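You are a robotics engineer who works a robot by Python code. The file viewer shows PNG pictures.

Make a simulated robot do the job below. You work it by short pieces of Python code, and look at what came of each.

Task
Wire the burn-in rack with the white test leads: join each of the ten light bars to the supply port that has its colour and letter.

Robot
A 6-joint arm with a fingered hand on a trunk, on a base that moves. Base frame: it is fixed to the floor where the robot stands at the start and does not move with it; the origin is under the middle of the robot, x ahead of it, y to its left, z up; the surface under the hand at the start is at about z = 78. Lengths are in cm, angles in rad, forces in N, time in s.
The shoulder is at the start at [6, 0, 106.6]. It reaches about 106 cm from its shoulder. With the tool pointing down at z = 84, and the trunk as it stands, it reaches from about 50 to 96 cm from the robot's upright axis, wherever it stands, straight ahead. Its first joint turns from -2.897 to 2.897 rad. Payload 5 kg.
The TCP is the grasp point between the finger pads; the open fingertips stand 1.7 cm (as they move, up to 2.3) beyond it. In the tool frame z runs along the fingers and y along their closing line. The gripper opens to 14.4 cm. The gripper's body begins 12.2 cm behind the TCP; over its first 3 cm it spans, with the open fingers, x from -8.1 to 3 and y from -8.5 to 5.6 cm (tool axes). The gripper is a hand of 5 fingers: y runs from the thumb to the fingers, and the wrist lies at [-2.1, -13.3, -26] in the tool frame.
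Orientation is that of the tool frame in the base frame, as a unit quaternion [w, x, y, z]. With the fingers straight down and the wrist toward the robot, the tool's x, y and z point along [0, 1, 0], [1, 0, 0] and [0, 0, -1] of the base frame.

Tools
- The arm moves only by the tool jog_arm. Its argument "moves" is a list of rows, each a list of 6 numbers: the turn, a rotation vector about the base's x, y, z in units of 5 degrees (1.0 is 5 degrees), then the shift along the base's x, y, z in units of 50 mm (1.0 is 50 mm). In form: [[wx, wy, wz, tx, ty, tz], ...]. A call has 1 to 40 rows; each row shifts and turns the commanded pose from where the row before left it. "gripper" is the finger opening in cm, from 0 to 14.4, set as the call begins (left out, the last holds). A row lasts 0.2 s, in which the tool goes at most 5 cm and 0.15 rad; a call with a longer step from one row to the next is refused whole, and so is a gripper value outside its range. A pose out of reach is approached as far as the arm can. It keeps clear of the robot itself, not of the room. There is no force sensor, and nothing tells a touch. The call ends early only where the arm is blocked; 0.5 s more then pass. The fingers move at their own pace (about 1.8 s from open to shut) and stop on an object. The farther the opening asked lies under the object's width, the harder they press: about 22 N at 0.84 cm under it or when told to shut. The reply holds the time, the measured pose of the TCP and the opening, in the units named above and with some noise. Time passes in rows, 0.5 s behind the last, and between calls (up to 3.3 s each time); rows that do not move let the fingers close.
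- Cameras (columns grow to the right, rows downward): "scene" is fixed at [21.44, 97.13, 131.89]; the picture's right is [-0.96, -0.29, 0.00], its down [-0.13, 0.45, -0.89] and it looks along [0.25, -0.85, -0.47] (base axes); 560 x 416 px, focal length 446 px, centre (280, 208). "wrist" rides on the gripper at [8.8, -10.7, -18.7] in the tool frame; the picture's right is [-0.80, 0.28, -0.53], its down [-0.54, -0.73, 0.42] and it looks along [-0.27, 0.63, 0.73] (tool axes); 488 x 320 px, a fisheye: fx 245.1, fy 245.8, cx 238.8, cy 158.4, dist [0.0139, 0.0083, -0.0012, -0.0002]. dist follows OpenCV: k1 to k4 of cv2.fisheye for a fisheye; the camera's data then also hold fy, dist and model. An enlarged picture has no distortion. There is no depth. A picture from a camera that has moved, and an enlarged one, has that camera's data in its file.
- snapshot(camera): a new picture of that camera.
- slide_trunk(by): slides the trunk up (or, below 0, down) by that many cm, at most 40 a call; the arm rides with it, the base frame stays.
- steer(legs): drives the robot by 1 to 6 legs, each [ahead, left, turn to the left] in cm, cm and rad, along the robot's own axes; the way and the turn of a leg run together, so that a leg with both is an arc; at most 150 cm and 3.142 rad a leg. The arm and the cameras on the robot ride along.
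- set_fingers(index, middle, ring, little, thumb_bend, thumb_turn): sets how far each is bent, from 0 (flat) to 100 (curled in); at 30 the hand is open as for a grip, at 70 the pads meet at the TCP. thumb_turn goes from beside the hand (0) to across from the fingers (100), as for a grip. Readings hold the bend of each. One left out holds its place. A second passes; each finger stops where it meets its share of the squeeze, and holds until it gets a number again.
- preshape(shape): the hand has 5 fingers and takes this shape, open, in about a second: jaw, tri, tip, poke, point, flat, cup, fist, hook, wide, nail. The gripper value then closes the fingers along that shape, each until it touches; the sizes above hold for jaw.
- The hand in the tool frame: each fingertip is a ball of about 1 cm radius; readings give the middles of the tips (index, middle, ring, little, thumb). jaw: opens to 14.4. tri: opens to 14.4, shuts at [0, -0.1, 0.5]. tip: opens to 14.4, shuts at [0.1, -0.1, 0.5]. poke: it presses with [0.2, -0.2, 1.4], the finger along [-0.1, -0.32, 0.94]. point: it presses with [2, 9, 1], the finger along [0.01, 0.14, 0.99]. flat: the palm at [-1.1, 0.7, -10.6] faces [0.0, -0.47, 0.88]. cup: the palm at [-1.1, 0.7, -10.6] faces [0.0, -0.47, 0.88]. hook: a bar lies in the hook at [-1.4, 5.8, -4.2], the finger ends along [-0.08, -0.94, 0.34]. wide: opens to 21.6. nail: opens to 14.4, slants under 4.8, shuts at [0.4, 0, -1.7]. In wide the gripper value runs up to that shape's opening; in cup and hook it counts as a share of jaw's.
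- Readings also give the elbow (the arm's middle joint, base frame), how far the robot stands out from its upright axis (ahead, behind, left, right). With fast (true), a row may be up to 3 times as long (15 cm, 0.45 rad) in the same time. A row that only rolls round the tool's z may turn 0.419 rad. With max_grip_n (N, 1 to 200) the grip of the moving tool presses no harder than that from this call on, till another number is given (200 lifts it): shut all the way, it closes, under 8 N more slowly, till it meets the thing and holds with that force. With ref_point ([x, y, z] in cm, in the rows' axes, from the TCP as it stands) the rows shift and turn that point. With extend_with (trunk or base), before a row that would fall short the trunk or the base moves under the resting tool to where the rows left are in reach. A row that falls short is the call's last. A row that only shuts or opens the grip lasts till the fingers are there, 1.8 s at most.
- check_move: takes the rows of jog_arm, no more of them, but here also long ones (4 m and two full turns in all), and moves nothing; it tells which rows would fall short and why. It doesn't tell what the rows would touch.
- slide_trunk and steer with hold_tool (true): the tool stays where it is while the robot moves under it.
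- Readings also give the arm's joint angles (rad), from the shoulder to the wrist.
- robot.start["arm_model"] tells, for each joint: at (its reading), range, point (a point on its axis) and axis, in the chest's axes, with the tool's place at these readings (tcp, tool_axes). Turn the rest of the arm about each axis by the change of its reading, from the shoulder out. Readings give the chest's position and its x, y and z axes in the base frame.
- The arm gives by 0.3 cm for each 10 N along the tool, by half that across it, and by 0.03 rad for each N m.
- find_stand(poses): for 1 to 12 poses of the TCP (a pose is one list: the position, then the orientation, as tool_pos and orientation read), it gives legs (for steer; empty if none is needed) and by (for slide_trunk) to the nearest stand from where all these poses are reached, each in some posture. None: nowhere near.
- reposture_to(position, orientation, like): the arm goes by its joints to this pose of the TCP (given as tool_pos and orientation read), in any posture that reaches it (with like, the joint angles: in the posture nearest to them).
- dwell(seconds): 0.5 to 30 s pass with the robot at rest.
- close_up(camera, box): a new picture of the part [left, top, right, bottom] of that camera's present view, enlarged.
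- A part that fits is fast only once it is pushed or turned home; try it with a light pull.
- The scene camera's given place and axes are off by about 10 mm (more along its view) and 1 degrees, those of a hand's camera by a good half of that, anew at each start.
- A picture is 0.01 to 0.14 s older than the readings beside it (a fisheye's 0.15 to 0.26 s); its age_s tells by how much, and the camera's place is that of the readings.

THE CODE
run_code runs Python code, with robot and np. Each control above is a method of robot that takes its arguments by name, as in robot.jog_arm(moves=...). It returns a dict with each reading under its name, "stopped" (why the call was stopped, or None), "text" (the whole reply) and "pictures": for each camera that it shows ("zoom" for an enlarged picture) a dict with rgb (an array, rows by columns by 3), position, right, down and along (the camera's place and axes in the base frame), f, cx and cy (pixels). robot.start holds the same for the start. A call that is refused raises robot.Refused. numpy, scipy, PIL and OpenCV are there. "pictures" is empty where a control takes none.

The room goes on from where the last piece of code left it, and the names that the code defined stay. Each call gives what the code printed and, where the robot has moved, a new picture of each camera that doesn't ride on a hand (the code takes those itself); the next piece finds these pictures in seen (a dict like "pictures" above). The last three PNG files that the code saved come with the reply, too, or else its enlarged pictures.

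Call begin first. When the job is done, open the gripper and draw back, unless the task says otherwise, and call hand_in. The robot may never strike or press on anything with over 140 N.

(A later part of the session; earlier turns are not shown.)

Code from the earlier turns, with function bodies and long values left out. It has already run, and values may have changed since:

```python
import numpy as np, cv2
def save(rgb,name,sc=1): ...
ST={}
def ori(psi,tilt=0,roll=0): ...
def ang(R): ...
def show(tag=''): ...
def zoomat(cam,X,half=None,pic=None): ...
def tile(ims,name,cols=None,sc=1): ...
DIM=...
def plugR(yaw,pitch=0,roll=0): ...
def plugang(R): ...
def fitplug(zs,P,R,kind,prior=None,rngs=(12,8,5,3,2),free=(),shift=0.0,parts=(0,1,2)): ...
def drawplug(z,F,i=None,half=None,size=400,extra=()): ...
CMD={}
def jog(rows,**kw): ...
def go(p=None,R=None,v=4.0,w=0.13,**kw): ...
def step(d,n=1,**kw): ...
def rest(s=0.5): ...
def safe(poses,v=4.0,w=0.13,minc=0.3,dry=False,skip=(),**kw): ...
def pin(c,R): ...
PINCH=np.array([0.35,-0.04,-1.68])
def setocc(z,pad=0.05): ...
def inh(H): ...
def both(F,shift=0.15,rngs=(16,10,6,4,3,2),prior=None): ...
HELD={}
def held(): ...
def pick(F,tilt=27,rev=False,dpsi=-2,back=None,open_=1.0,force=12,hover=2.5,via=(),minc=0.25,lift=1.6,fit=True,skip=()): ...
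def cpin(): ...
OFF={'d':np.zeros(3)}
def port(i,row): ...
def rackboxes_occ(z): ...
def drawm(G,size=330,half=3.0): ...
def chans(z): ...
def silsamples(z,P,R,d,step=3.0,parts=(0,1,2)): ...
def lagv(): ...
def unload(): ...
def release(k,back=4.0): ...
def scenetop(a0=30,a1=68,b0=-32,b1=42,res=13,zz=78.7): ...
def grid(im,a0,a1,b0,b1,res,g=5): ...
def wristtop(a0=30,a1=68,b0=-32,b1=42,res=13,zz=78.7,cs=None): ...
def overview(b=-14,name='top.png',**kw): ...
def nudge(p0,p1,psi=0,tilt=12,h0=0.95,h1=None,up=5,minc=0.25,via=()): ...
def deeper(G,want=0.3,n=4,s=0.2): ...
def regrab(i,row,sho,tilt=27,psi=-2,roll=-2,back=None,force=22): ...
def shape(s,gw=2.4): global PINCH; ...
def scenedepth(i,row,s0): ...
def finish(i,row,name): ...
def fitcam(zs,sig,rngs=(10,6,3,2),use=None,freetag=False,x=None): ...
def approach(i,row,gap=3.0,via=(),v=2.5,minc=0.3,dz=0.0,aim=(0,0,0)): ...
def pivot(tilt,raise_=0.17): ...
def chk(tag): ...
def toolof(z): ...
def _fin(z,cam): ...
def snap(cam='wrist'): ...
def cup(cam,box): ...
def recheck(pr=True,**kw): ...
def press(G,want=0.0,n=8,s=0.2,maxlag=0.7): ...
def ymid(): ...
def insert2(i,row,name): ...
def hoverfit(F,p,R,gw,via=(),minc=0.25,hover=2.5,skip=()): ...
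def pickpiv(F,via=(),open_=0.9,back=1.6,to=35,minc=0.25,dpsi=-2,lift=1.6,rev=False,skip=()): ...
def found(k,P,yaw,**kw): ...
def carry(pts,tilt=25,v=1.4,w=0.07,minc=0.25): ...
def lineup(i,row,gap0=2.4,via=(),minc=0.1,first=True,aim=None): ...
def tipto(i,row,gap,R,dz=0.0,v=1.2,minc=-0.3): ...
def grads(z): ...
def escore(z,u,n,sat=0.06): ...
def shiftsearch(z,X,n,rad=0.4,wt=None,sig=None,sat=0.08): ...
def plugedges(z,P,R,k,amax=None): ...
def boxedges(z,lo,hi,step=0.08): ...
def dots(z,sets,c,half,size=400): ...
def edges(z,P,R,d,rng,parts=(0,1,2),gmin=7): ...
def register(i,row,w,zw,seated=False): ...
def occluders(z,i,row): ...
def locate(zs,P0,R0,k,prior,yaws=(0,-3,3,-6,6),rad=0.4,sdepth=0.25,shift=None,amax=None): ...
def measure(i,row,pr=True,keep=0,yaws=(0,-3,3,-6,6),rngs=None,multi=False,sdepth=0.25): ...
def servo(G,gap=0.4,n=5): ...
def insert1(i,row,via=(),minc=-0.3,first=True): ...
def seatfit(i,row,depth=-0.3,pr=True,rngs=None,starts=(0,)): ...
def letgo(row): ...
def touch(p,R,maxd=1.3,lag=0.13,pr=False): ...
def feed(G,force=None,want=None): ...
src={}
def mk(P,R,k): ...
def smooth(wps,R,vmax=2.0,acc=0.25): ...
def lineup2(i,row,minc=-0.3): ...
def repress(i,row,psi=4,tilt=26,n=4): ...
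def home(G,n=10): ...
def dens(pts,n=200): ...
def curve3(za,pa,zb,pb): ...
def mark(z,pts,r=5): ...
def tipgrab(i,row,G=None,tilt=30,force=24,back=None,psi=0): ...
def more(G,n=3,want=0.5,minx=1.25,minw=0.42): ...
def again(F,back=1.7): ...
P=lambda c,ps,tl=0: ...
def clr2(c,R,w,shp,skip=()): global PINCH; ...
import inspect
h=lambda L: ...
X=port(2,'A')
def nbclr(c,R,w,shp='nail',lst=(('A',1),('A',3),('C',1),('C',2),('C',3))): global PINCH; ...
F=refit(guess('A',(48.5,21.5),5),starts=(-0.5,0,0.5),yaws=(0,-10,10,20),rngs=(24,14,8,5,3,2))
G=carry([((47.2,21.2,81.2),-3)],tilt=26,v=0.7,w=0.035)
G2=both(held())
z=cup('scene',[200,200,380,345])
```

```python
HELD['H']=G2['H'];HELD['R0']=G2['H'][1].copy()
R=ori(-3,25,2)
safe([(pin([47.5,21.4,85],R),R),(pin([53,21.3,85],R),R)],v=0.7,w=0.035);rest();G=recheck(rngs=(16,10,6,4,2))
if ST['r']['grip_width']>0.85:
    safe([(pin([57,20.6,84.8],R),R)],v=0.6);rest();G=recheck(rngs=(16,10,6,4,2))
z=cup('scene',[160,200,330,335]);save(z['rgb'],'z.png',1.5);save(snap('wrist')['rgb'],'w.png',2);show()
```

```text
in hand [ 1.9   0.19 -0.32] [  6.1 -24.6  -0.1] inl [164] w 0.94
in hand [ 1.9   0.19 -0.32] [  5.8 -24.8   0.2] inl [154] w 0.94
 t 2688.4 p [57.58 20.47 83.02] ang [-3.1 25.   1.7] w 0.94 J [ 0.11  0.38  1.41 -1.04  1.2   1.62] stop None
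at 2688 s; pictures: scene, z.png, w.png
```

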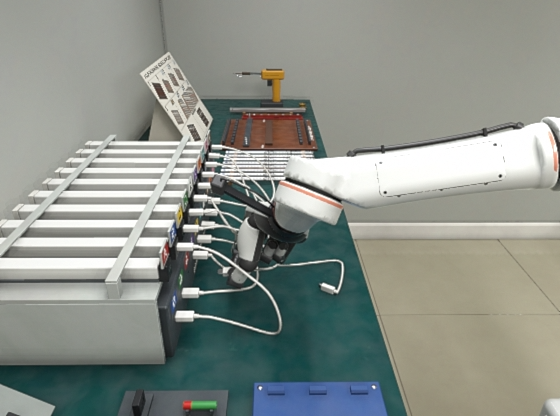

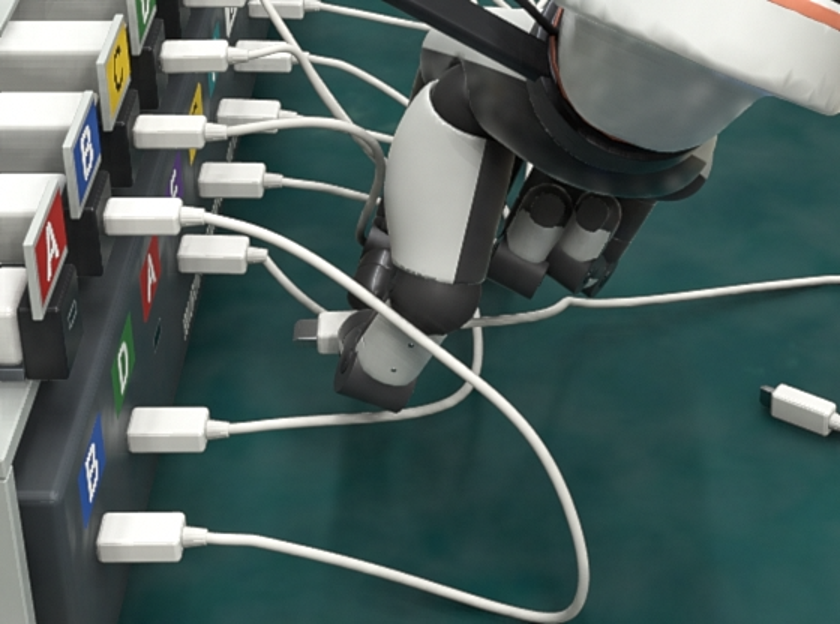

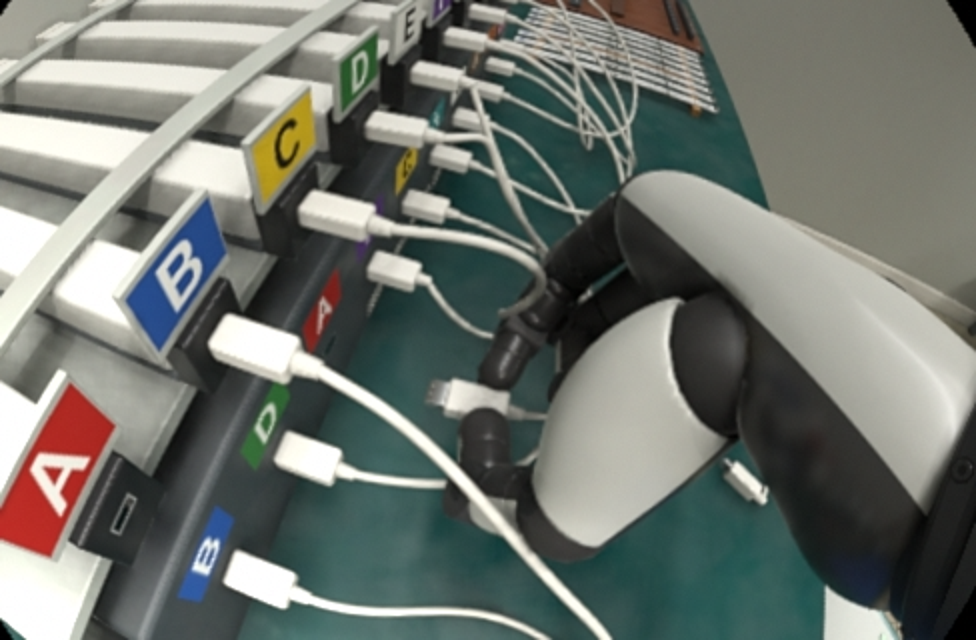

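```python
R=ori(-3,23,2.5)
safe([(pin([60.0,19.7,84.7],R),R)],v=0.5,w=0.03,minc=-0.2);rest()
G=recheck(rngs=(10,6,4,2))
HELD['R0']=HELD['H'][1].copy()
H_keep=HELD['H']
G=measure(2,'A',keep=0.7,yaws=(0,-2,2),sdepth=0.12)
tile(drawm(G,400,2.6),'t.png',2)
z=cup('scene',[165,235,265,315]);save(z['rgb'],'z.png',1.5);save(snap('wrist')['rgb'],'w.png',2);show()
```

```text
in hand [ 1.88  0.16 -0.4 ] [  6.8 -24.9   0.6] inl [120] w 0.92
tip [-2.6   0.43  0.84] ang [ 3. -2.  0.] sc (0.86, 0.83) [101, 46] reg 440 [-0.11 -0.01 -0.12] hand [ 1.89  0.26 -0.23] w 0.92
 t 2690.7 p [60.52 19.6  83.  ] ang [-3.3 23.1  2.5] w 0.92 J [ 0.12  0.5   1.23 -1.02  1.28  1.51] stop None
at 2691 s; pictures: scene, t.png, z.png, w.png
```

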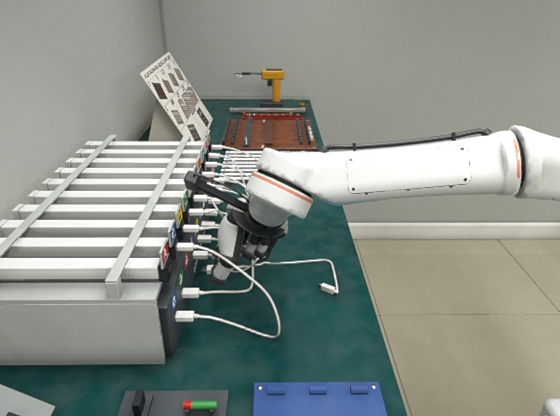

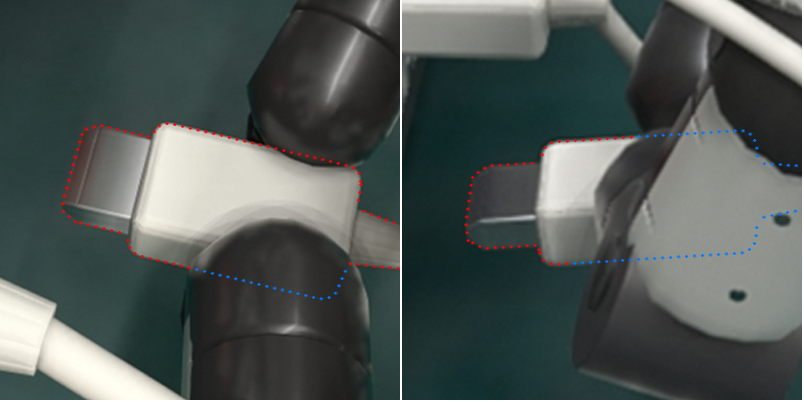

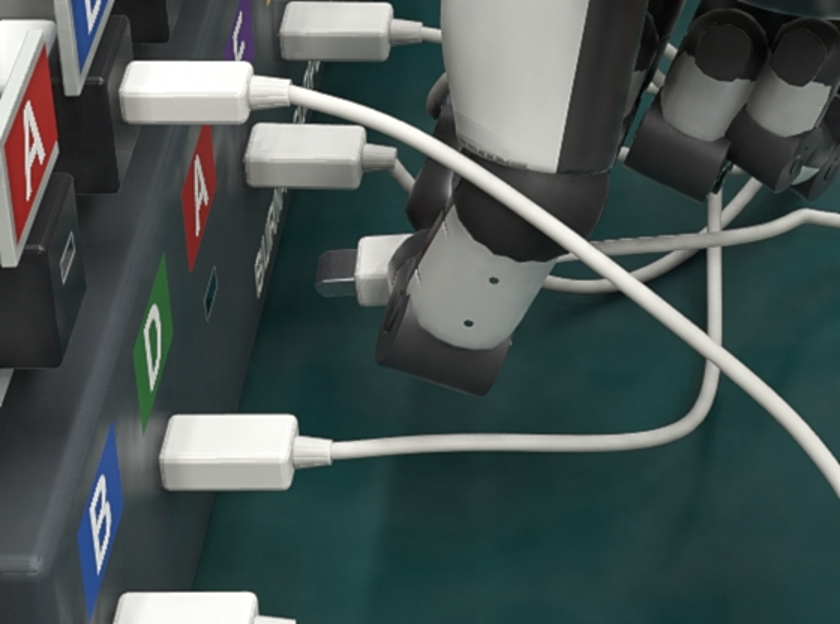

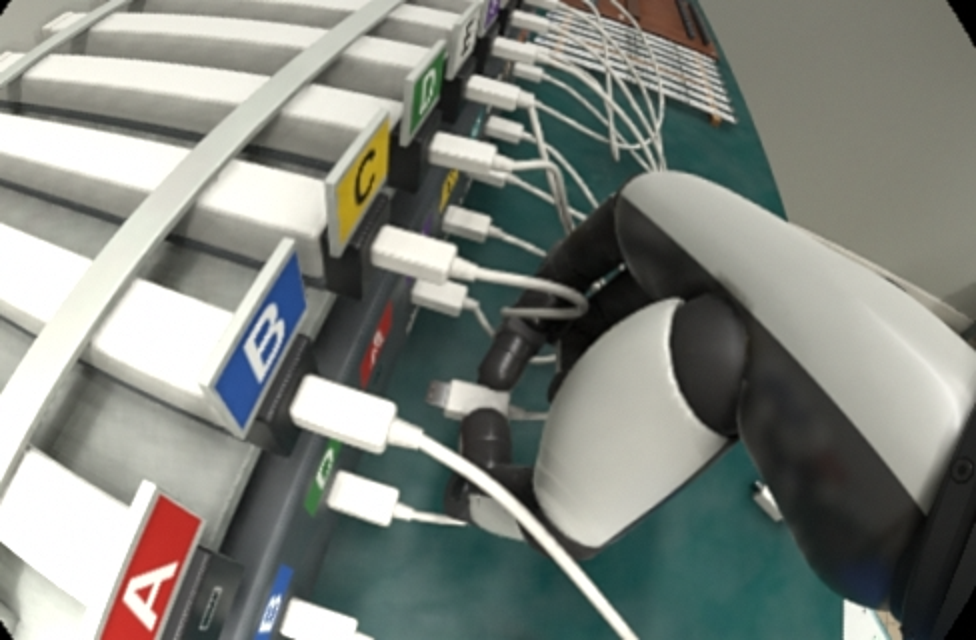

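```python
def toolat(tip,R):
    H=HELD['H'];t=H[0]+H[1]@[DIM[HELD['kind']][4],0,0];p=X+np.array(tip)-R@t;return p,R
for R in(ori(-3,23,2.5),ori(-3,21.5,2.5),ori(-1.5,22,2.5),ori(-3,22,4)):
    print(ang(R).round(1),plugang(R@HELD['H'][1]).round(1),[list(nbclr(toolat([g,0,0],R)[0]+R@PINCH,R,1.45).values()) for g in(-1.4,-0.4,0.36)])
d=np.array([-1.5,0,0.1])-G['tip'];step(d,4);rest()
G=measure(2,'A',keep=0.7,yaws=(0,-2,2),sdepth=0.12)
tile(drawm(G,400,2.6),'t.png',2)
z=cup('scene',[165,250,245,315]);save(z['rgb'],'z.png',1.5);save(snap('wrist')['rgb'],'w.png',2);show()
```

```text
[-3.  23.   2.5] [ 3.1 -2.4  0.2] [[0.68, 0.76, 1.85, 3.62, 2.49], [0.29, 0.33, 0.96, 2.91, 1.57], [0.08, -0.06, 0.33, 2.29, 0.86]]
[-3.  21.5  2.5] [ 3.2 -3.9  0.4] [[0.73, 0.78, 1.62, 3.44, 2.24], [0.34, 0.35, 0.73, 2.74, 1.32], [0.17, -0.0, 0.11, 2.16, 0.6]]
[-1.5 22.   2.5] [ 4.6 -3.4  0.3] [[0.8, 0.67, 1.85, 3.46, 2.18], [0.4, 0.23, 0.97, 2.74, 1.24], [0.17, -0.09, 0.35, 2.24, 0.53]]
[-3. 22.  4.] [ 3.2 -3.2  1.8] [[0.83, 0.68, 1.74, 3.34, 2.38], [0.44, 0.26, 0.86, 2.63, 1.42], [0.27, -0.14, 0.25, 2.14, 0.7]]
tip [-1.48  0.01  0.04] ang [ 3. -2. -0.] sc (0.84, 0.97) [95, 56] reg 407 [-0.15  0.02 -0.02] hand [ 1.88  0.26 -0.22] w 0.92
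 t 2692.6 p [61.63 19.2  82.22] ang [-3.3 23.1  2.4] w 0.92 J [ 0.13  0.54  1.19 -1.02  1.28  1.51] stop None
at 2693 s; pictures: scene, t.png, z.png, w.png
```

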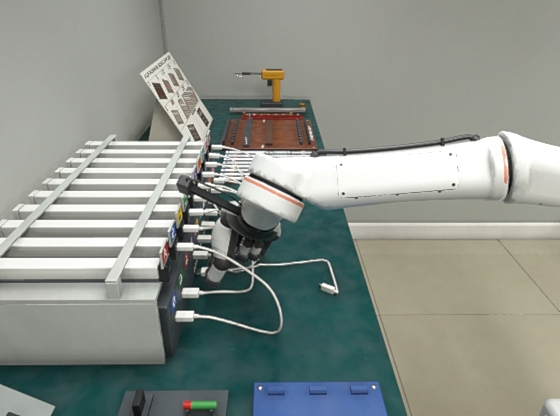

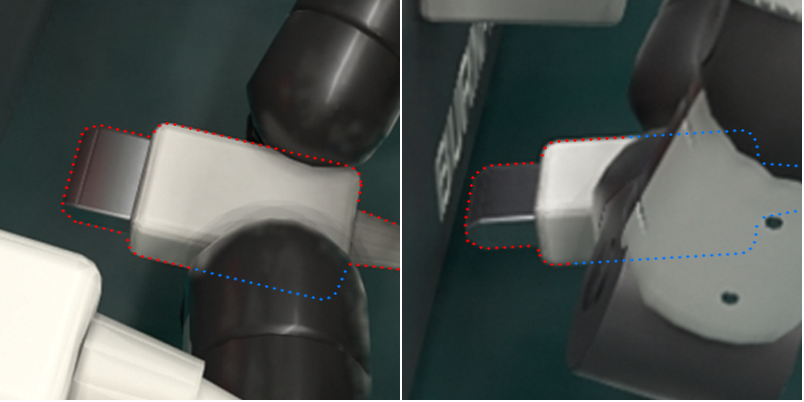

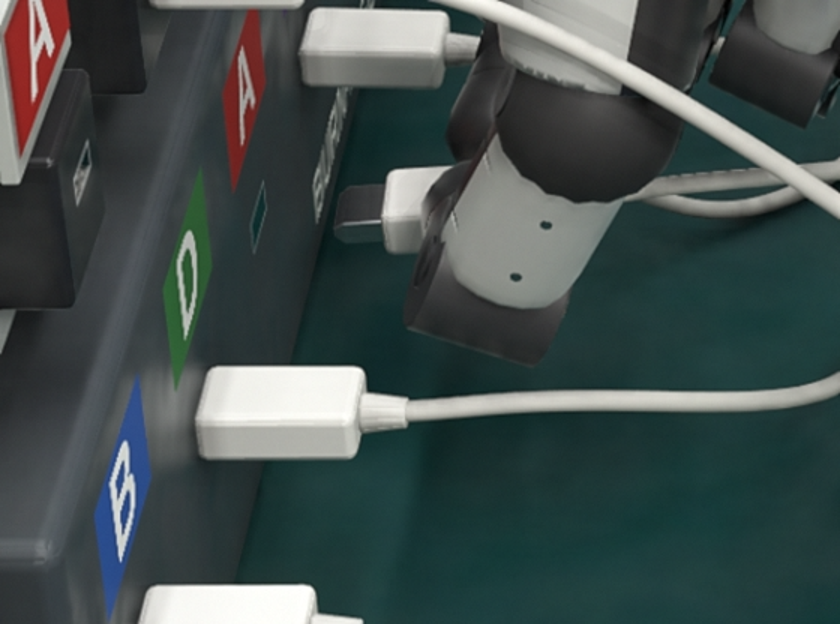

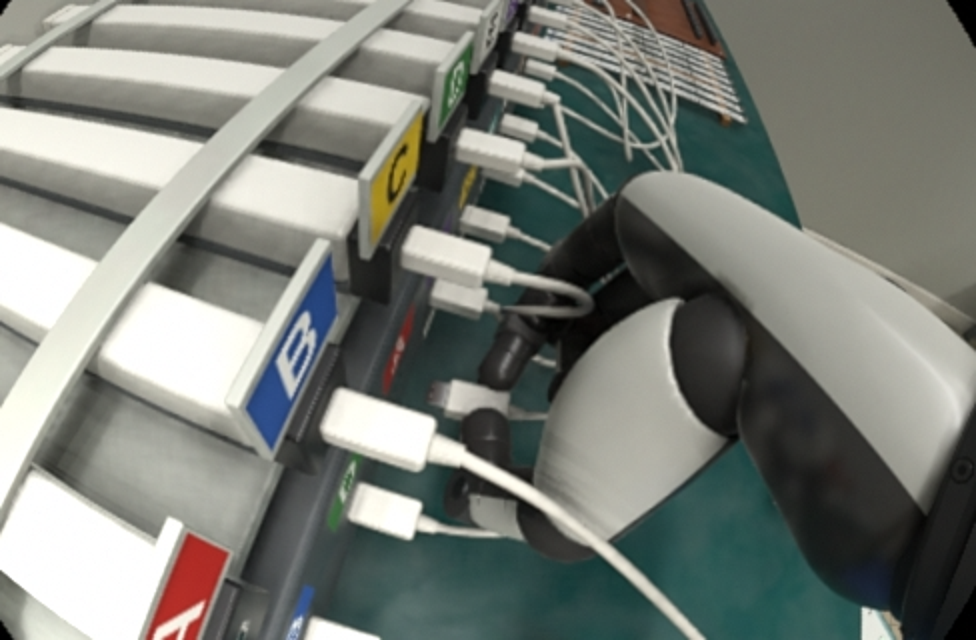

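```python
G=servo(G,gap=0.4)
tile(drawm(G,400,2.6),'t.png',2)
z=cup('scene',[165,250,245,315]);save(z['rgb'],'z.png',1.5);save(snap('wrist')['rgb'],'w.png',2);show();print(lagv().round(2))
```

```text
tip [-0.51  0.15  0.03] ang [ 3. -2.  0.] sc (0.81, 0.68) [86, 28] reg 0.69 [-0.13  0.05 -0.04] hand [ 1.88  0.27 -0.2 ] w 0.91
tip [-0.41 -0.02  0.08] ang [ 3. -2.  0.] sc (0.79, 0.64) [98, 30] reg 0.69 [-0.15  0.01 -0.01] hand [ 1.88  0.23 -0.27] w 0.91
tip [-0.41 -0.02  0.07] ang [ 3. -2.  1.] sc (0.8, 0.7) [93, 38] reg 0.66 [-0.15  0.02 -0.02] hand [ 1.88  0.23 -0.27] w 0.91
tip [-0.46  0.01 -0.01] ang [ 3. -2.  0.] sc (0.8, 0.69) [94, 39] reg 0.64 [-0.2   0.06 -0.05] hand [ 1.88  0.23 -0.27] w 0.91
 t 2696.8 p [62.66 19.05 82.04] ang [-2.9 23.   2.4] w 0.91 J [ 0.13  0.58  1.13 -1.02  1.29  1.48] stop None
[ 0.05 -0.15 -0.05]
at 2697 s; pictures: scene, t.png, z.png, w.png
```

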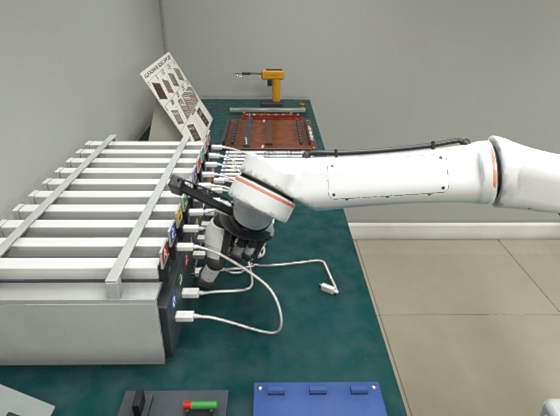

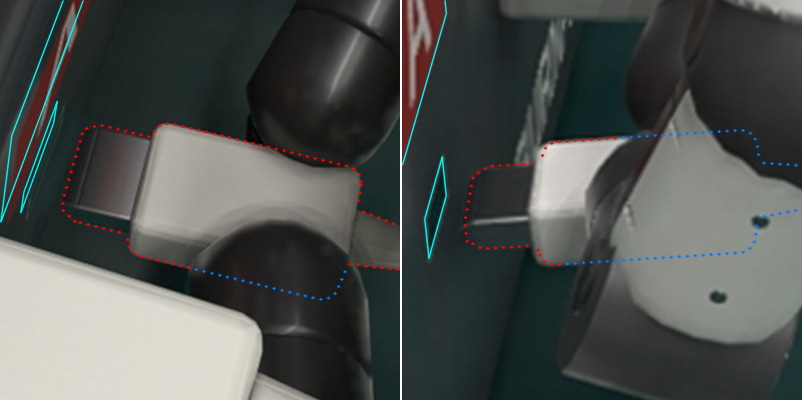

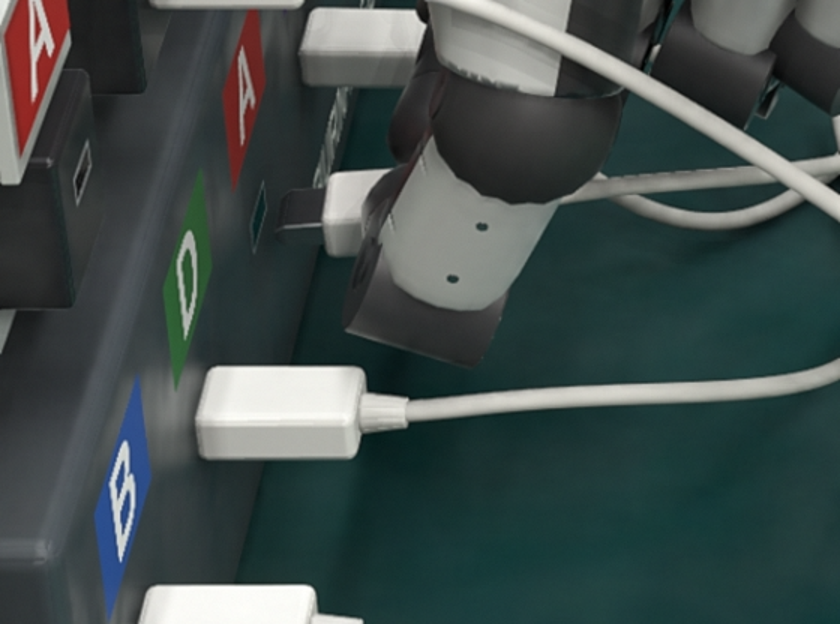

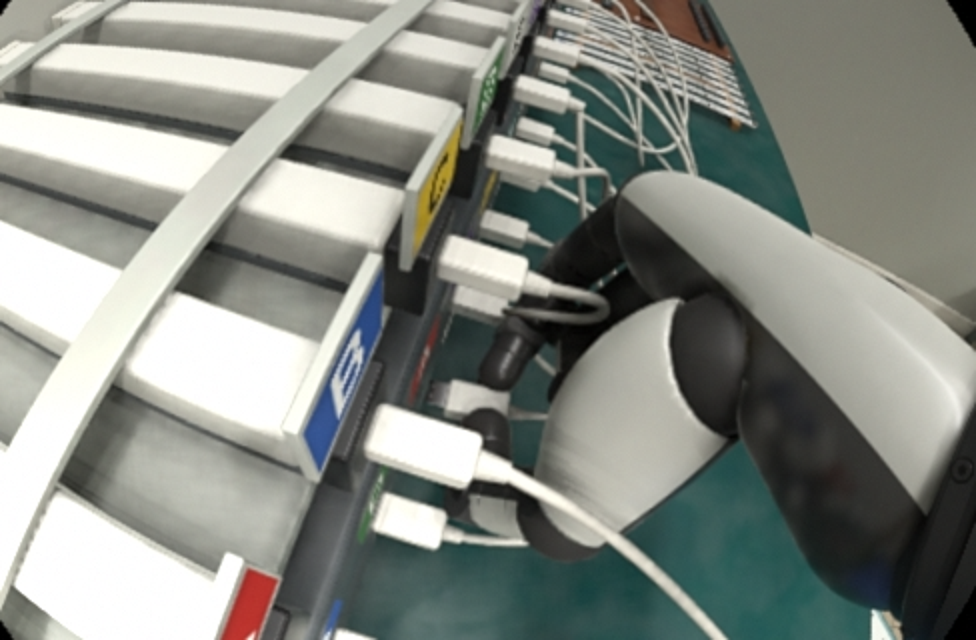

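```python
print(src['register'][1]);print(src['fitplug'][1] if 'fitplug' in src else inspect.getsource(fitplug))
w=snap('wrist');ims=[]
for i in(1,3):
    Xn=port(i,'A');z=setocc(zoomat('wrist',Xn+[-1.4,0,0],pic=w,half=30),0.0)
    N=fitplug([z],Xn-OFF['d'],plugR(0),'A',prior=lambda P,Rp:np.r_[plugang(Rp)/[2,2,1],(P[2]-Xn[2]+OFF['d'][2])/0.01],rngs=(10,6,4,3,2))
    print(i,(N['P']+OFF['d']-Xn).round(2),plugang(N['R']).round(1),N['inl']);ims.append(drawplug(z,N,half=3))
tile(ims,'t.png',2)
```

```text
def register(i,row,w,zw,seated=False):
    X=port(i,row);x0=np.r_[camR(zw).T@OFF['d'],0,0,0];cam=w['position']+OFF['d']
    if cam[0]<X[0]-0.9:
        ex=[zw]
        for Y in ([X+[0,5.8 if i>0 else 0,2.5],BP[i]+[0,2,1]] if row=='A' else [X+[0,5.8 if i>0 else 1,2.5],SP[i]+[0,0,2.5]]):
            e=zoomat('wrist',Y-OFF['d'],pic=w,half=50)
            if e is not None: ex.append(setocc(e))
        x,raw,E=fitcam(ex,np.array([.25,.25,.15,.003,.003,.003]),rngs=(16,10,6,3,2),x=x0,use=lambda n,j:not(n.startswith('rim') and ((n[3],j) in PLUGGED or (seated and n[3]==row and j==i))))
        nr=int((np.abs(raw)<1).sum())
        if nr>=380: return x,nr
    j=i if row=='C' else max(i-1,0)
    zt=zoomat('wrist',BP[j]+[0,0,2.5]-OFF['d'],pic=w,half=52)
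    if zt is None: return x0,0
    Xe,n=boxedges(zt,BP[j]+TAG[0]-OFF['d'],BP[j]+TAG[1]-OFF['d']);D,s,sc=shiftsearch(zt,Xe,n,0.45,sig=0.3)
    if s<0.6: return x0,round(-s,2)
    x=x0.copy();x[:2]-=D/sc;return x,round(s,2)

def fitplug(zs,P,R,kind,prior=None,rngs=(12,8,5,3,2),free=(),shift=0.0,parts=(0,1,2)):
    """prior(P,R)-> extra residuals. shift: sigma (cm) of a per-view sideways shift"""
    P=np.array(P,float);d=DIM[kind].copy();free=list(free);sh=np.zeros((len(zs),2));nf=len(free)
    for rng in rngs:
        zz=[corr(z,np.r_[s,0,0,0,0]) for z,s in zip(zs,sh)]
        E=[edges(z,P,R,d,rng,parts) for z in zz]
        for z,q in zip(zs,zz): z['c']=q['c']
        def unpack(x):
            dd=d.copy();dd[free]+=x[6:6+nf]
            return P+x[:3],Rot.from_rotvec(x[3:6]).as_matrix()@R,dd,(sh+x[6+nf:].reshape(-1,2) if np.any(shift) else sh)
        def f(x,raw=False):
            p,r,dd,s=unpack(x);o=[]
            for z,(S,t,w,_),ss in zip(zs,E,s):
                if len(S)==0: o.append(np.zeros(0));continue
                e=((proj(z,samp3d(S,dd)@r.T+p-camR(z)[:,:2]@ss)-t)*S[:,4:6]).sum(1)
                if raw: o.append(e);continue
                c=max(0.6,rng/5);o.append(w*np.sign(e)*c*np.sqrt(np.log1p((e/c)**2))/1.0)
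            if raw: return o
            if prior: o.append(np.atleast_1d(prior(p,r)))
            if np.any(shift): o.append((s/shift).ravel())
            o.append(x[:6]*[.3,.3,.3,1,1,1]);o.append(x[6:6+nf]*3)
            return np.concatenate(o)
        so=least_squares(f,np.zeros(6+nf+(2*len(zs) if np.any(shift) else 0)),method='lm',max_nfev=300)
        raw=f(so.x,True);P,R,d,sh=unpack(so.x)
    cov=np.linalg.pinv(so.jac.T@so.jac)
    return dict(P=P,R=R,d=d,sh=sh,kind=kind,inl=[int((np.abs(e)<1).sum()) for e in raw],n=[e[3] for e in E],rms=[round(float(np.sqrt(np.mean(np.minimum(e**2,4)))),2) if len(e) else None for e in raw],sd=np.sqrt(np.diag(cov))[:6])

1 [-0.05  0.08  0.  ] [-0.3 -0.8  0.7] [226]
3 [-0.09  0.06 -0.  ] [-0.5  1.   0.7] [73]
at 2697 s; pictures: t.png
```

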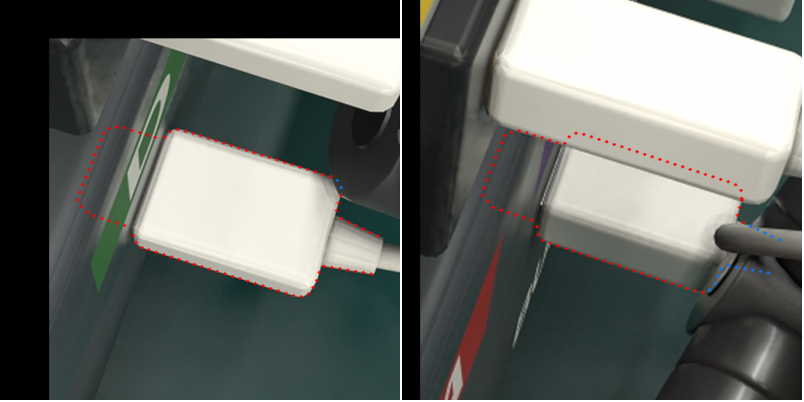

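```python
l0=lagv();step([0.3,0.08,0.06],2);rest()
ims=[]
for j in range(3):
    step([0.17,0,0.0],2);rest()
    G=measure(2,'A',keep=0.35,yaws=(0,-2,2),sdepth=0.15);print('lag',(lagv()-l0).round(2))
    ims+=drawm(G,330,2.6)
    if (lagv()-l0)[0]<-0.35 or ST['r']['grip_width']<0.75: break
tile(ims,'t.png',4)
z=cup('scene',[165,250,245,315]);save(z['rgb'],'z.png',1.5);show()
```

```text
tip [-0.02  0.11  0.05] ang [ 3. -3.  1.] sc (0.81, 0.7) [89, 34] reg 0.81 [-0.25  0.   -0.  ] hand [ 1.87  0.24 -0.25] w 0.92
lag [0.1  0.07 0.12]
tip [ 0.12 -0.07 -0.1 ] ang [ 3. -3.  1.] sc (0.81, 0.65) [68, 25] reg 0.79 [-0.16 -0.03  0.02] hand [ 1.83  0.18 -0.33] w 0.87
lag [ 0.08 -0.03 -0.  ]
tip [0.22 0.13 0.06] ang [ 4. -2.  1.] sc (0.8, 0.54) [76, 26] reg 0.82 [-0.19  0.09 -0.07] hand [ 1.81  0.25 -0.19] w 0.87
lag [-0.11 -0.08  0.07]
 t 2702.1 p [63.36 19.05 82.17] ang [-3.  23.1  2.5] w 0.87 J [ 0.12  0.6   1.09 -1.02  1.31  1.47] stop None
at 2702 s; pictures: scene, t.png, z.png
```

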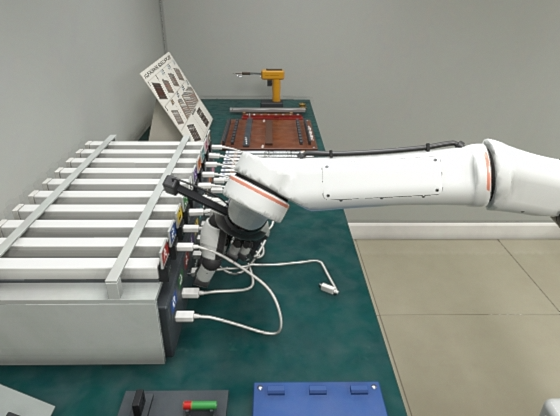

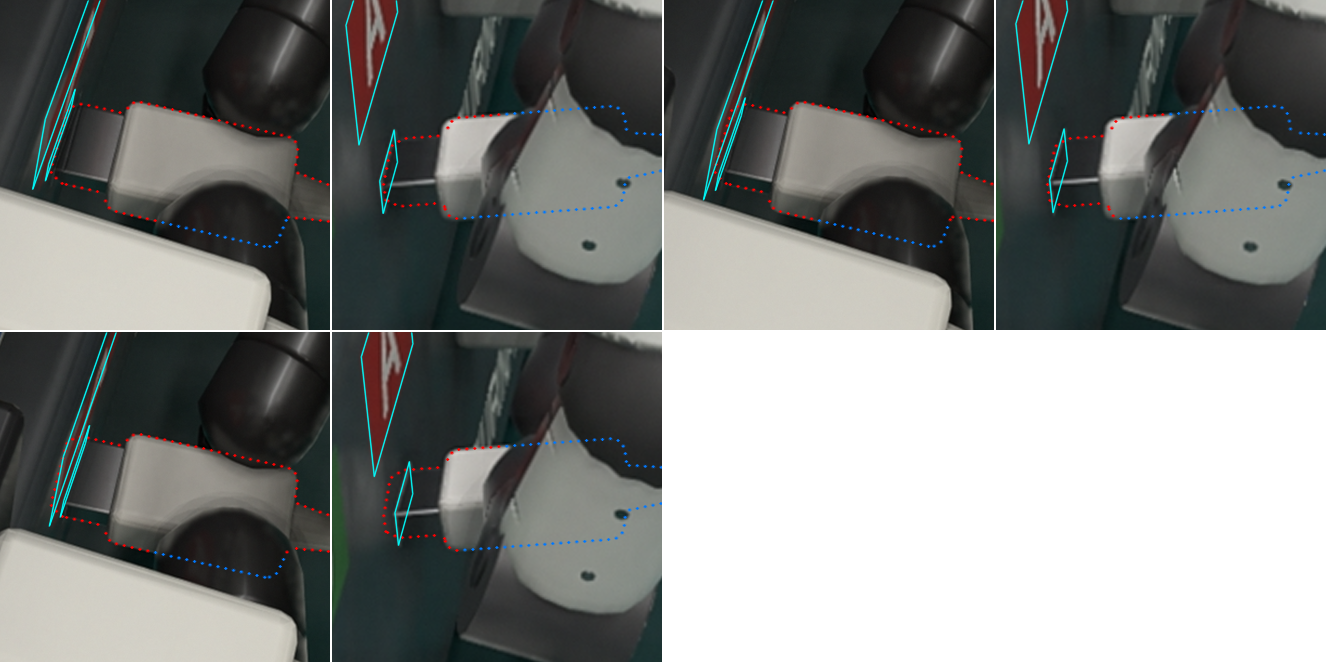

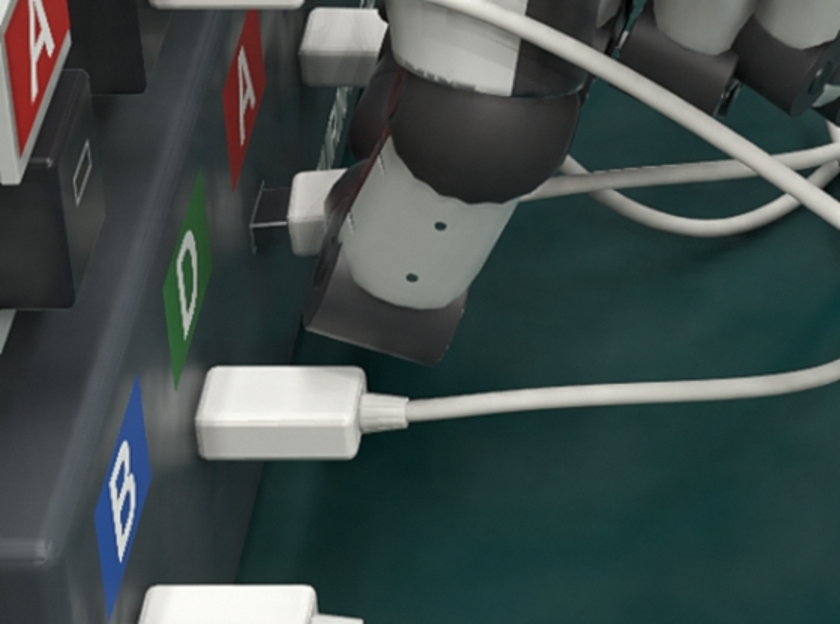

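```python
ims=[]
step([0.15,0,0],2,gripper=0,max_grip_n=16)
for j in range(3):
    rest();G=measure(2,'A',keep=0.35,yaws=(0,-2,2),sdepth=0.15);lg=lagv()-l0;print('lag',lg.round(2))
    ims+=drawm(G,330,2.6)
    if G['tip'][0]>0.42 or lg[0]<-0.5 or ST['r']['grip_width']<0.6 or G['pin'][0]<1.35 or j==2: break
    step([0.17,0,0.0],2)
tile(ims,'t.png',4)
z=cup('scene',[165,225,265,315]);save(z['rgb'],'z.png',1.5);save(snap('wrist')['rgb'],'w.png',2);show()
```

```text
tip [0.26 0.09 0.05] ang [ 5. -2.  1.] sc (0.77, 0.7) [74, 17] reg 0.83 [-0.21  0.08 -0.06] hand [ 1.77  0.22 -0.24] w 0.87
lag [-0.08 -0.02  0.12]
tip [0.28 0.06 0.03] ang [ 5. -2.  1.] sc (0.79, 0.56) [63, 21] reg 0.75 [-0.06  0.02 -0.01] hand [ 1.65  0.19 -0.35] w 0.87
lag [-0.1  -0.09  0.1 ]
tip [ 0.27 -0.   -0.  ] ang [ 4. -3.  0.] sc (0.78, 0.47) [71, 18] reg 0.67 [-0.12  0.    0.  ] hand [ 1.57  0.14 -0.45] w 0.88
lag [-0.26 -0.13  0.14]
 t 2705.8 p [63.7  19.   82.24] ang [-3.  23.1  2.5] w 0.88 J [ 0.12  0.61  1.07 -1.02  1.32  1.46] stop None
at 2706 s; pictures: scene, t.png, z.png, w.png
```

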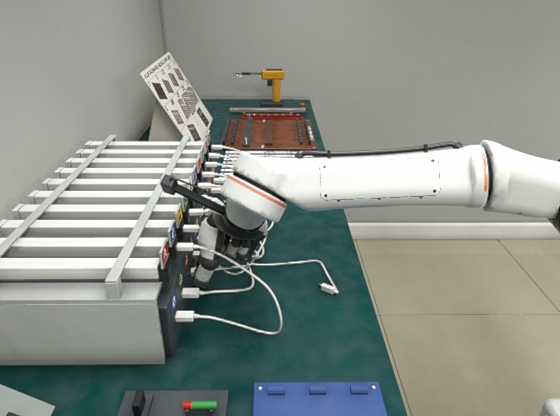

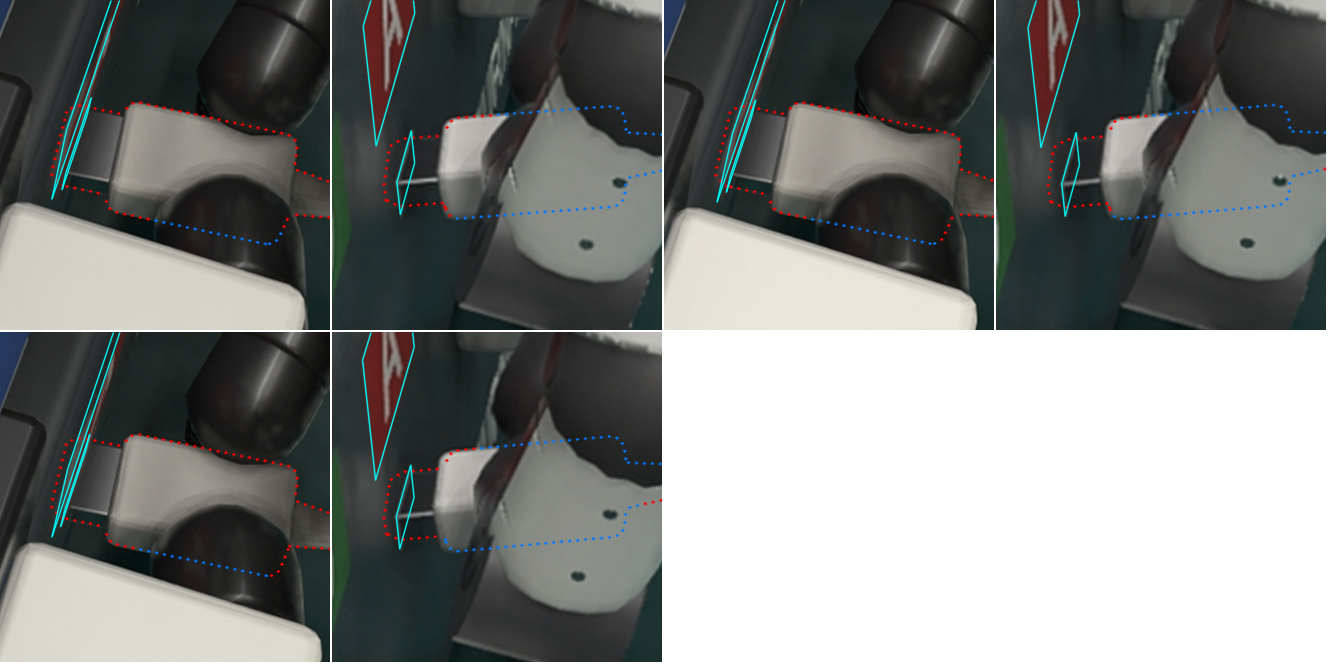

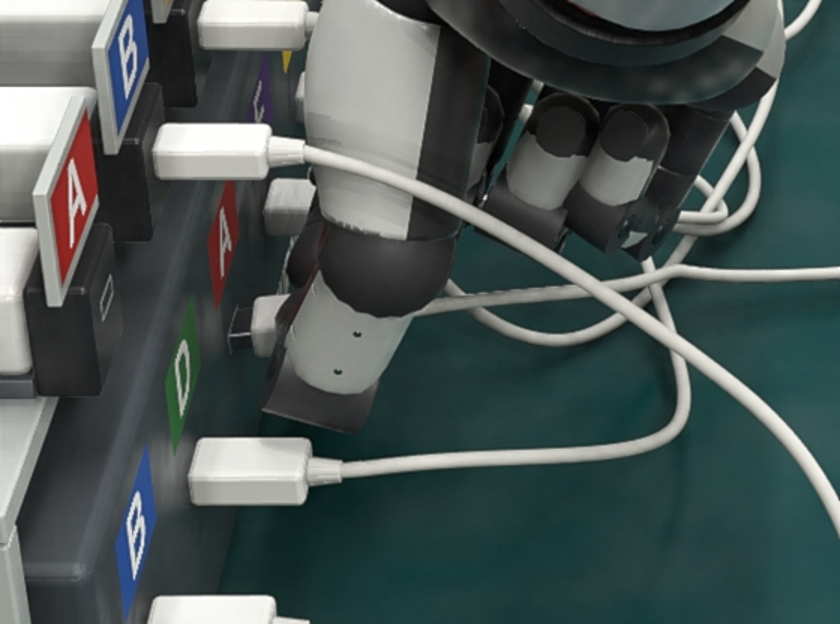

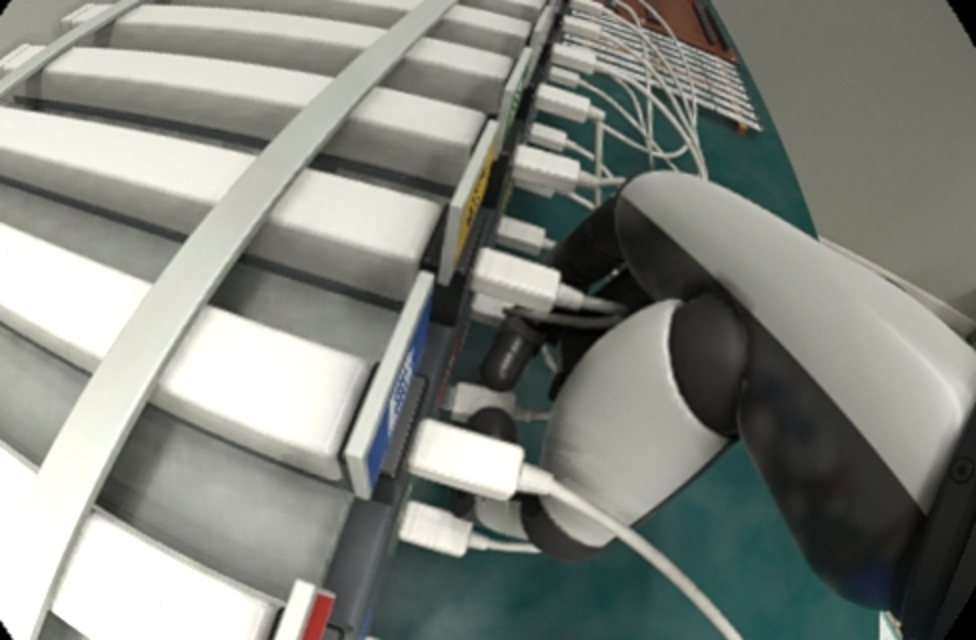

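```python
def scenesho(i,row):
    Xn=port(i,row);s=zoomat('scene',Xn+[-1.3,0,0],half=14);return s
ims=[]
print(nbclr(cpin(),CMD['R'],1.45))
step([0.03,0.16,-0.05],2);rest()
G=measure(2,'A',keep=0.25,yaws=(0,-2,2,-4),sdepth=0.15);lg=lagv()-l0;print('lag',lg.round(2))
ims+=drawm(G,400,2.2)
tile(ims,'t.png',4)
z=cup('scene',[165,225,265,315]);save(z['rgb'],'z.png',1.5);show()
```

```text
{'A1': 0.07, 'A3': 0.01, 'C1': -0.15, 'C2': 1.81, 'C3': 0.41}
tip [ 0.35  0.   -0.02] ang [ 4. -3.  0.] sc (0.77, 0.43) [77, 15] reg 0.68 [-0.21 -0.01  0.01] hand [ 1.54  0.2  -0.33] w 0.88
lag [-0.28 -0.12  0.13]
 t 2706.9 p [63.72 19.17 82.18] ang [-3.1 23.1  2.5] w 0.88 J [ 0.12  0.62  1.06 -1.02  1.32  1.46] stop None
at 2707 s; pictures: scene, t.png, z.png
```

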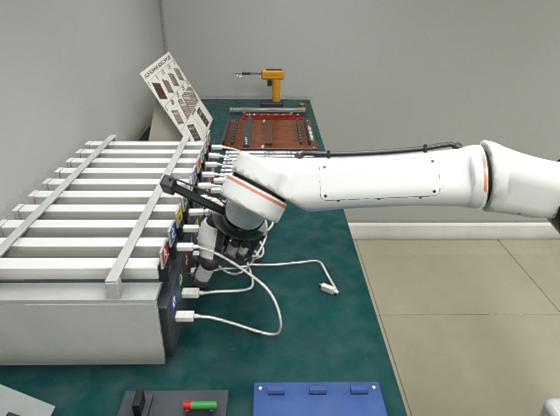

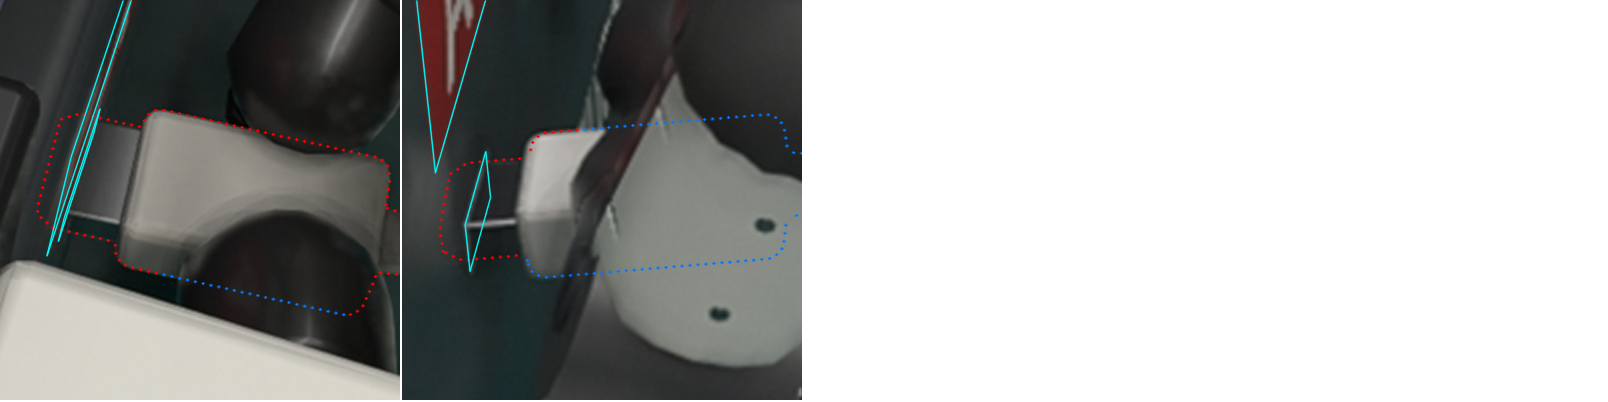

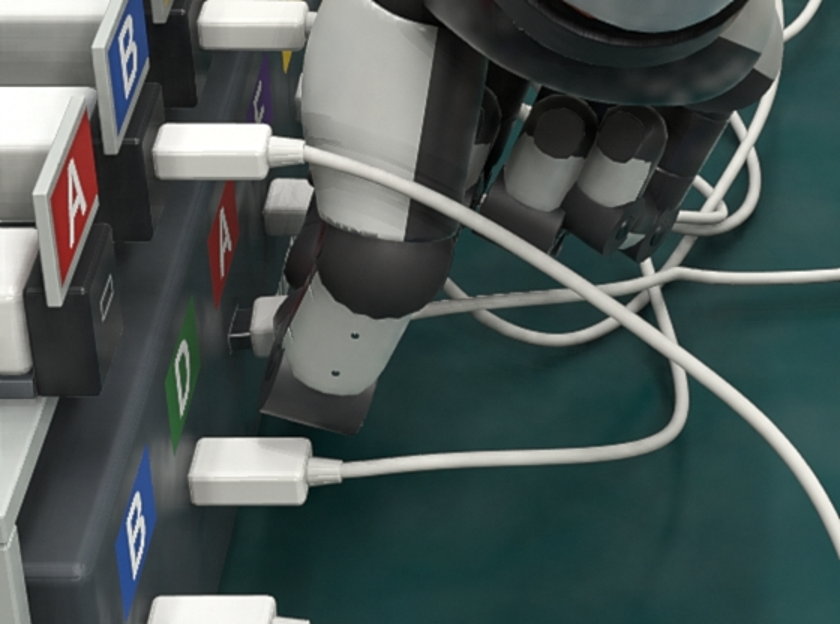

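```python
c=cpin();R=ori(-4,25,2.5)
go(pin(c+[0.02,0.04,-0.05],R),R,v=0.3,w=0.015,gripper=0,max_grip_n=21);rest()
ims=[]
G=measure(2,'A',keep=0.2,yaws=(0,-2,2,-4),sdepth=0.15);lg=lagv()-l0;print('lag',lg.round(2));ims+=drawm(G,400,2.2)
if G['tip'][0]<0.48 and ST['r']['grip_width']>0.65:
    step([0.14,0,0],2);rest()
    G=measure(2,'A',keep=0.2,yaws=(0,-2,2,-4),sdepth=0.15);lg=lagv()-l0;print('lag',lg.round(2));ims+=drawm(G,400,2.2)
tile(ims,'t.png',4)
z=cup('scene',[165,225,265,315]);save(z['rgb'],'z.png',1.5);show()
```

```text
tip [0.39 0.1  0.06] ang [ 2. -1.  1.] sc (0.78, 0.58) [68, 18] reg 0.82 [-0.16  0.1  -0.07] hand [ 1.53  0.19 -0.33] w 0.83
lag [-0.19 -0.1   0.08]
tip [0.41 0.11 0.07] ang [3. 1. 1.] sc (0.78, 0.5) [64, 16] reg 0.7 [-0.02  0.14 -0.09] hand [ 1.44  0.21 -0.31] w 0.83
lag [-0.3  -0.11  0.14]
 t 2709.6 p [63.91 19.2  82.15] ang [-4.  25.2  2.5] w 0.83 J [ 0.12  0.6   1.1  -1.03  1.28  1.53] stop None
at 2710 s; pictures: scene, t.png, z.png
```

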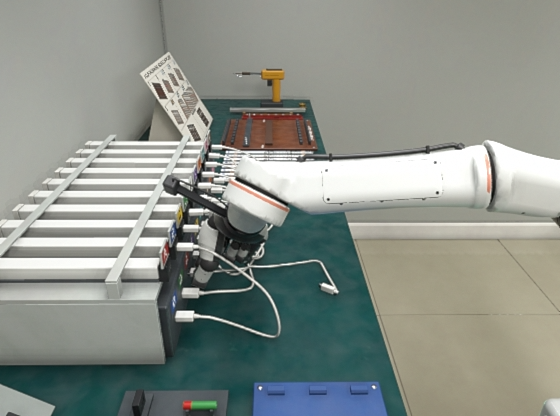

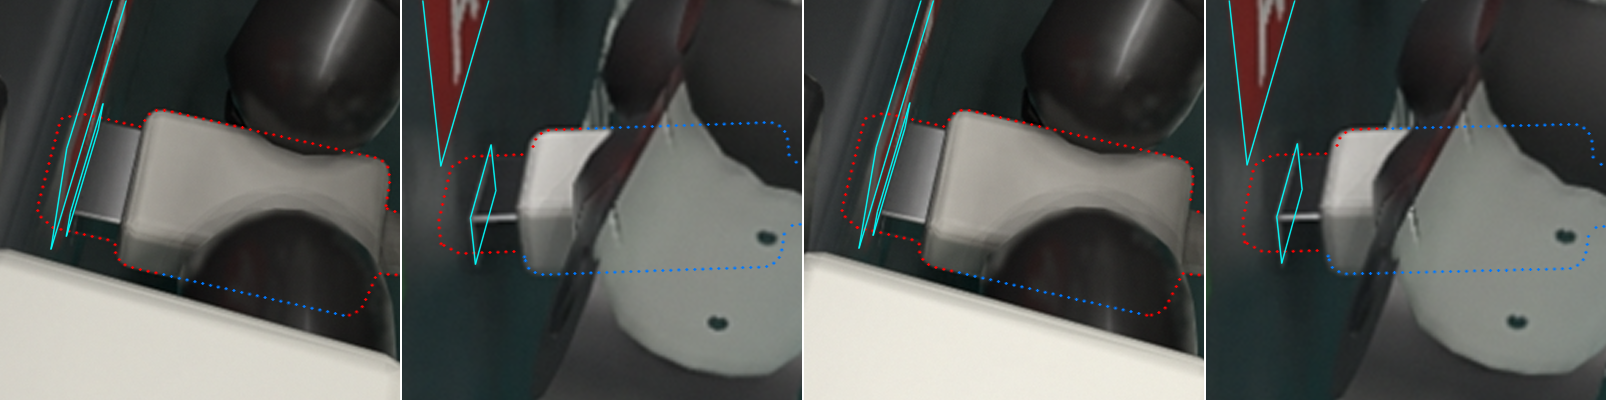

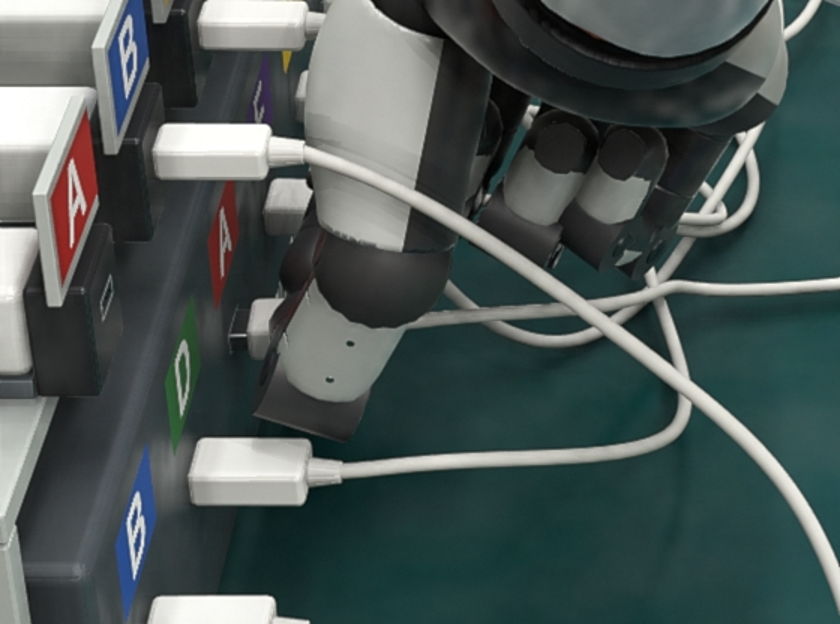

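```python
c=cpin();R=CMD['R']
for d in([0,0,0],[-0.4,0,0.6],[-0.9,0,1.3],[-2.5,0,2.2],[-4,0.3,2.8]): print(d,nbclr(c+[-0.25,0,0]+d,R,2.1))
unload();jog([[0]*6]*2,gripper=2.0);step([-0.9,0.0,1.3],3);step([-3.1,0.3,1.5],4);HELD.clear();rest()
G=seatfit(2,'A',-0.48);tile(drawm(G,400,2.6),'t.png',2)
z=cup('scene',[165,225,265,315]);save(z['rgb'],'z.png',1.5);save(snap('wrist')['rgb'],'w.png',2);show()
```

```text
[0, 0, 0] {'A1': -0.17, 'A3': -0.16, 'C1': 0.04, 'C2': 1.94, 'C3': 0.96}
[-0.4, 0, 0.6] {'A1': 0.41, 'A3': 0.39, 'C1': 0.08, 'C2': 2.51, 'C3': 1.05}
[-0.9, 0, 1.3] {'A1': 1.12, 'A3': 1.16, 'C1': 0.34, 'C2': 3.21, 'C3': 1.21}
[-2.5, 0, 2.2] {'A1': 2.43, 'A3': 2.55, 'C1': 1.65, 'C2': 4.03, 'C3': 2.36}
[-4, 0.3, 2.8] {'A1': 3.48, 'A3': 3.87, 'C1': 2.82, 'C2': 5.1, 'C3': 3.55}
seat: sho -0.44 ang [ 5.7  1.5 -0.4] sc 0.91 [115, 112] reg 432 hand [ 5.35 -0.46 -3.26]
 t 2714.8 p [60.02 19.34 84.97] ang [-4.  24.9  2.5] w 2.09 J [ 0.12  0.46  1.24 -1.03  1.28  1.53] stop None
at 2715 s; pictures: scene, t.png, z.png, w.png
```

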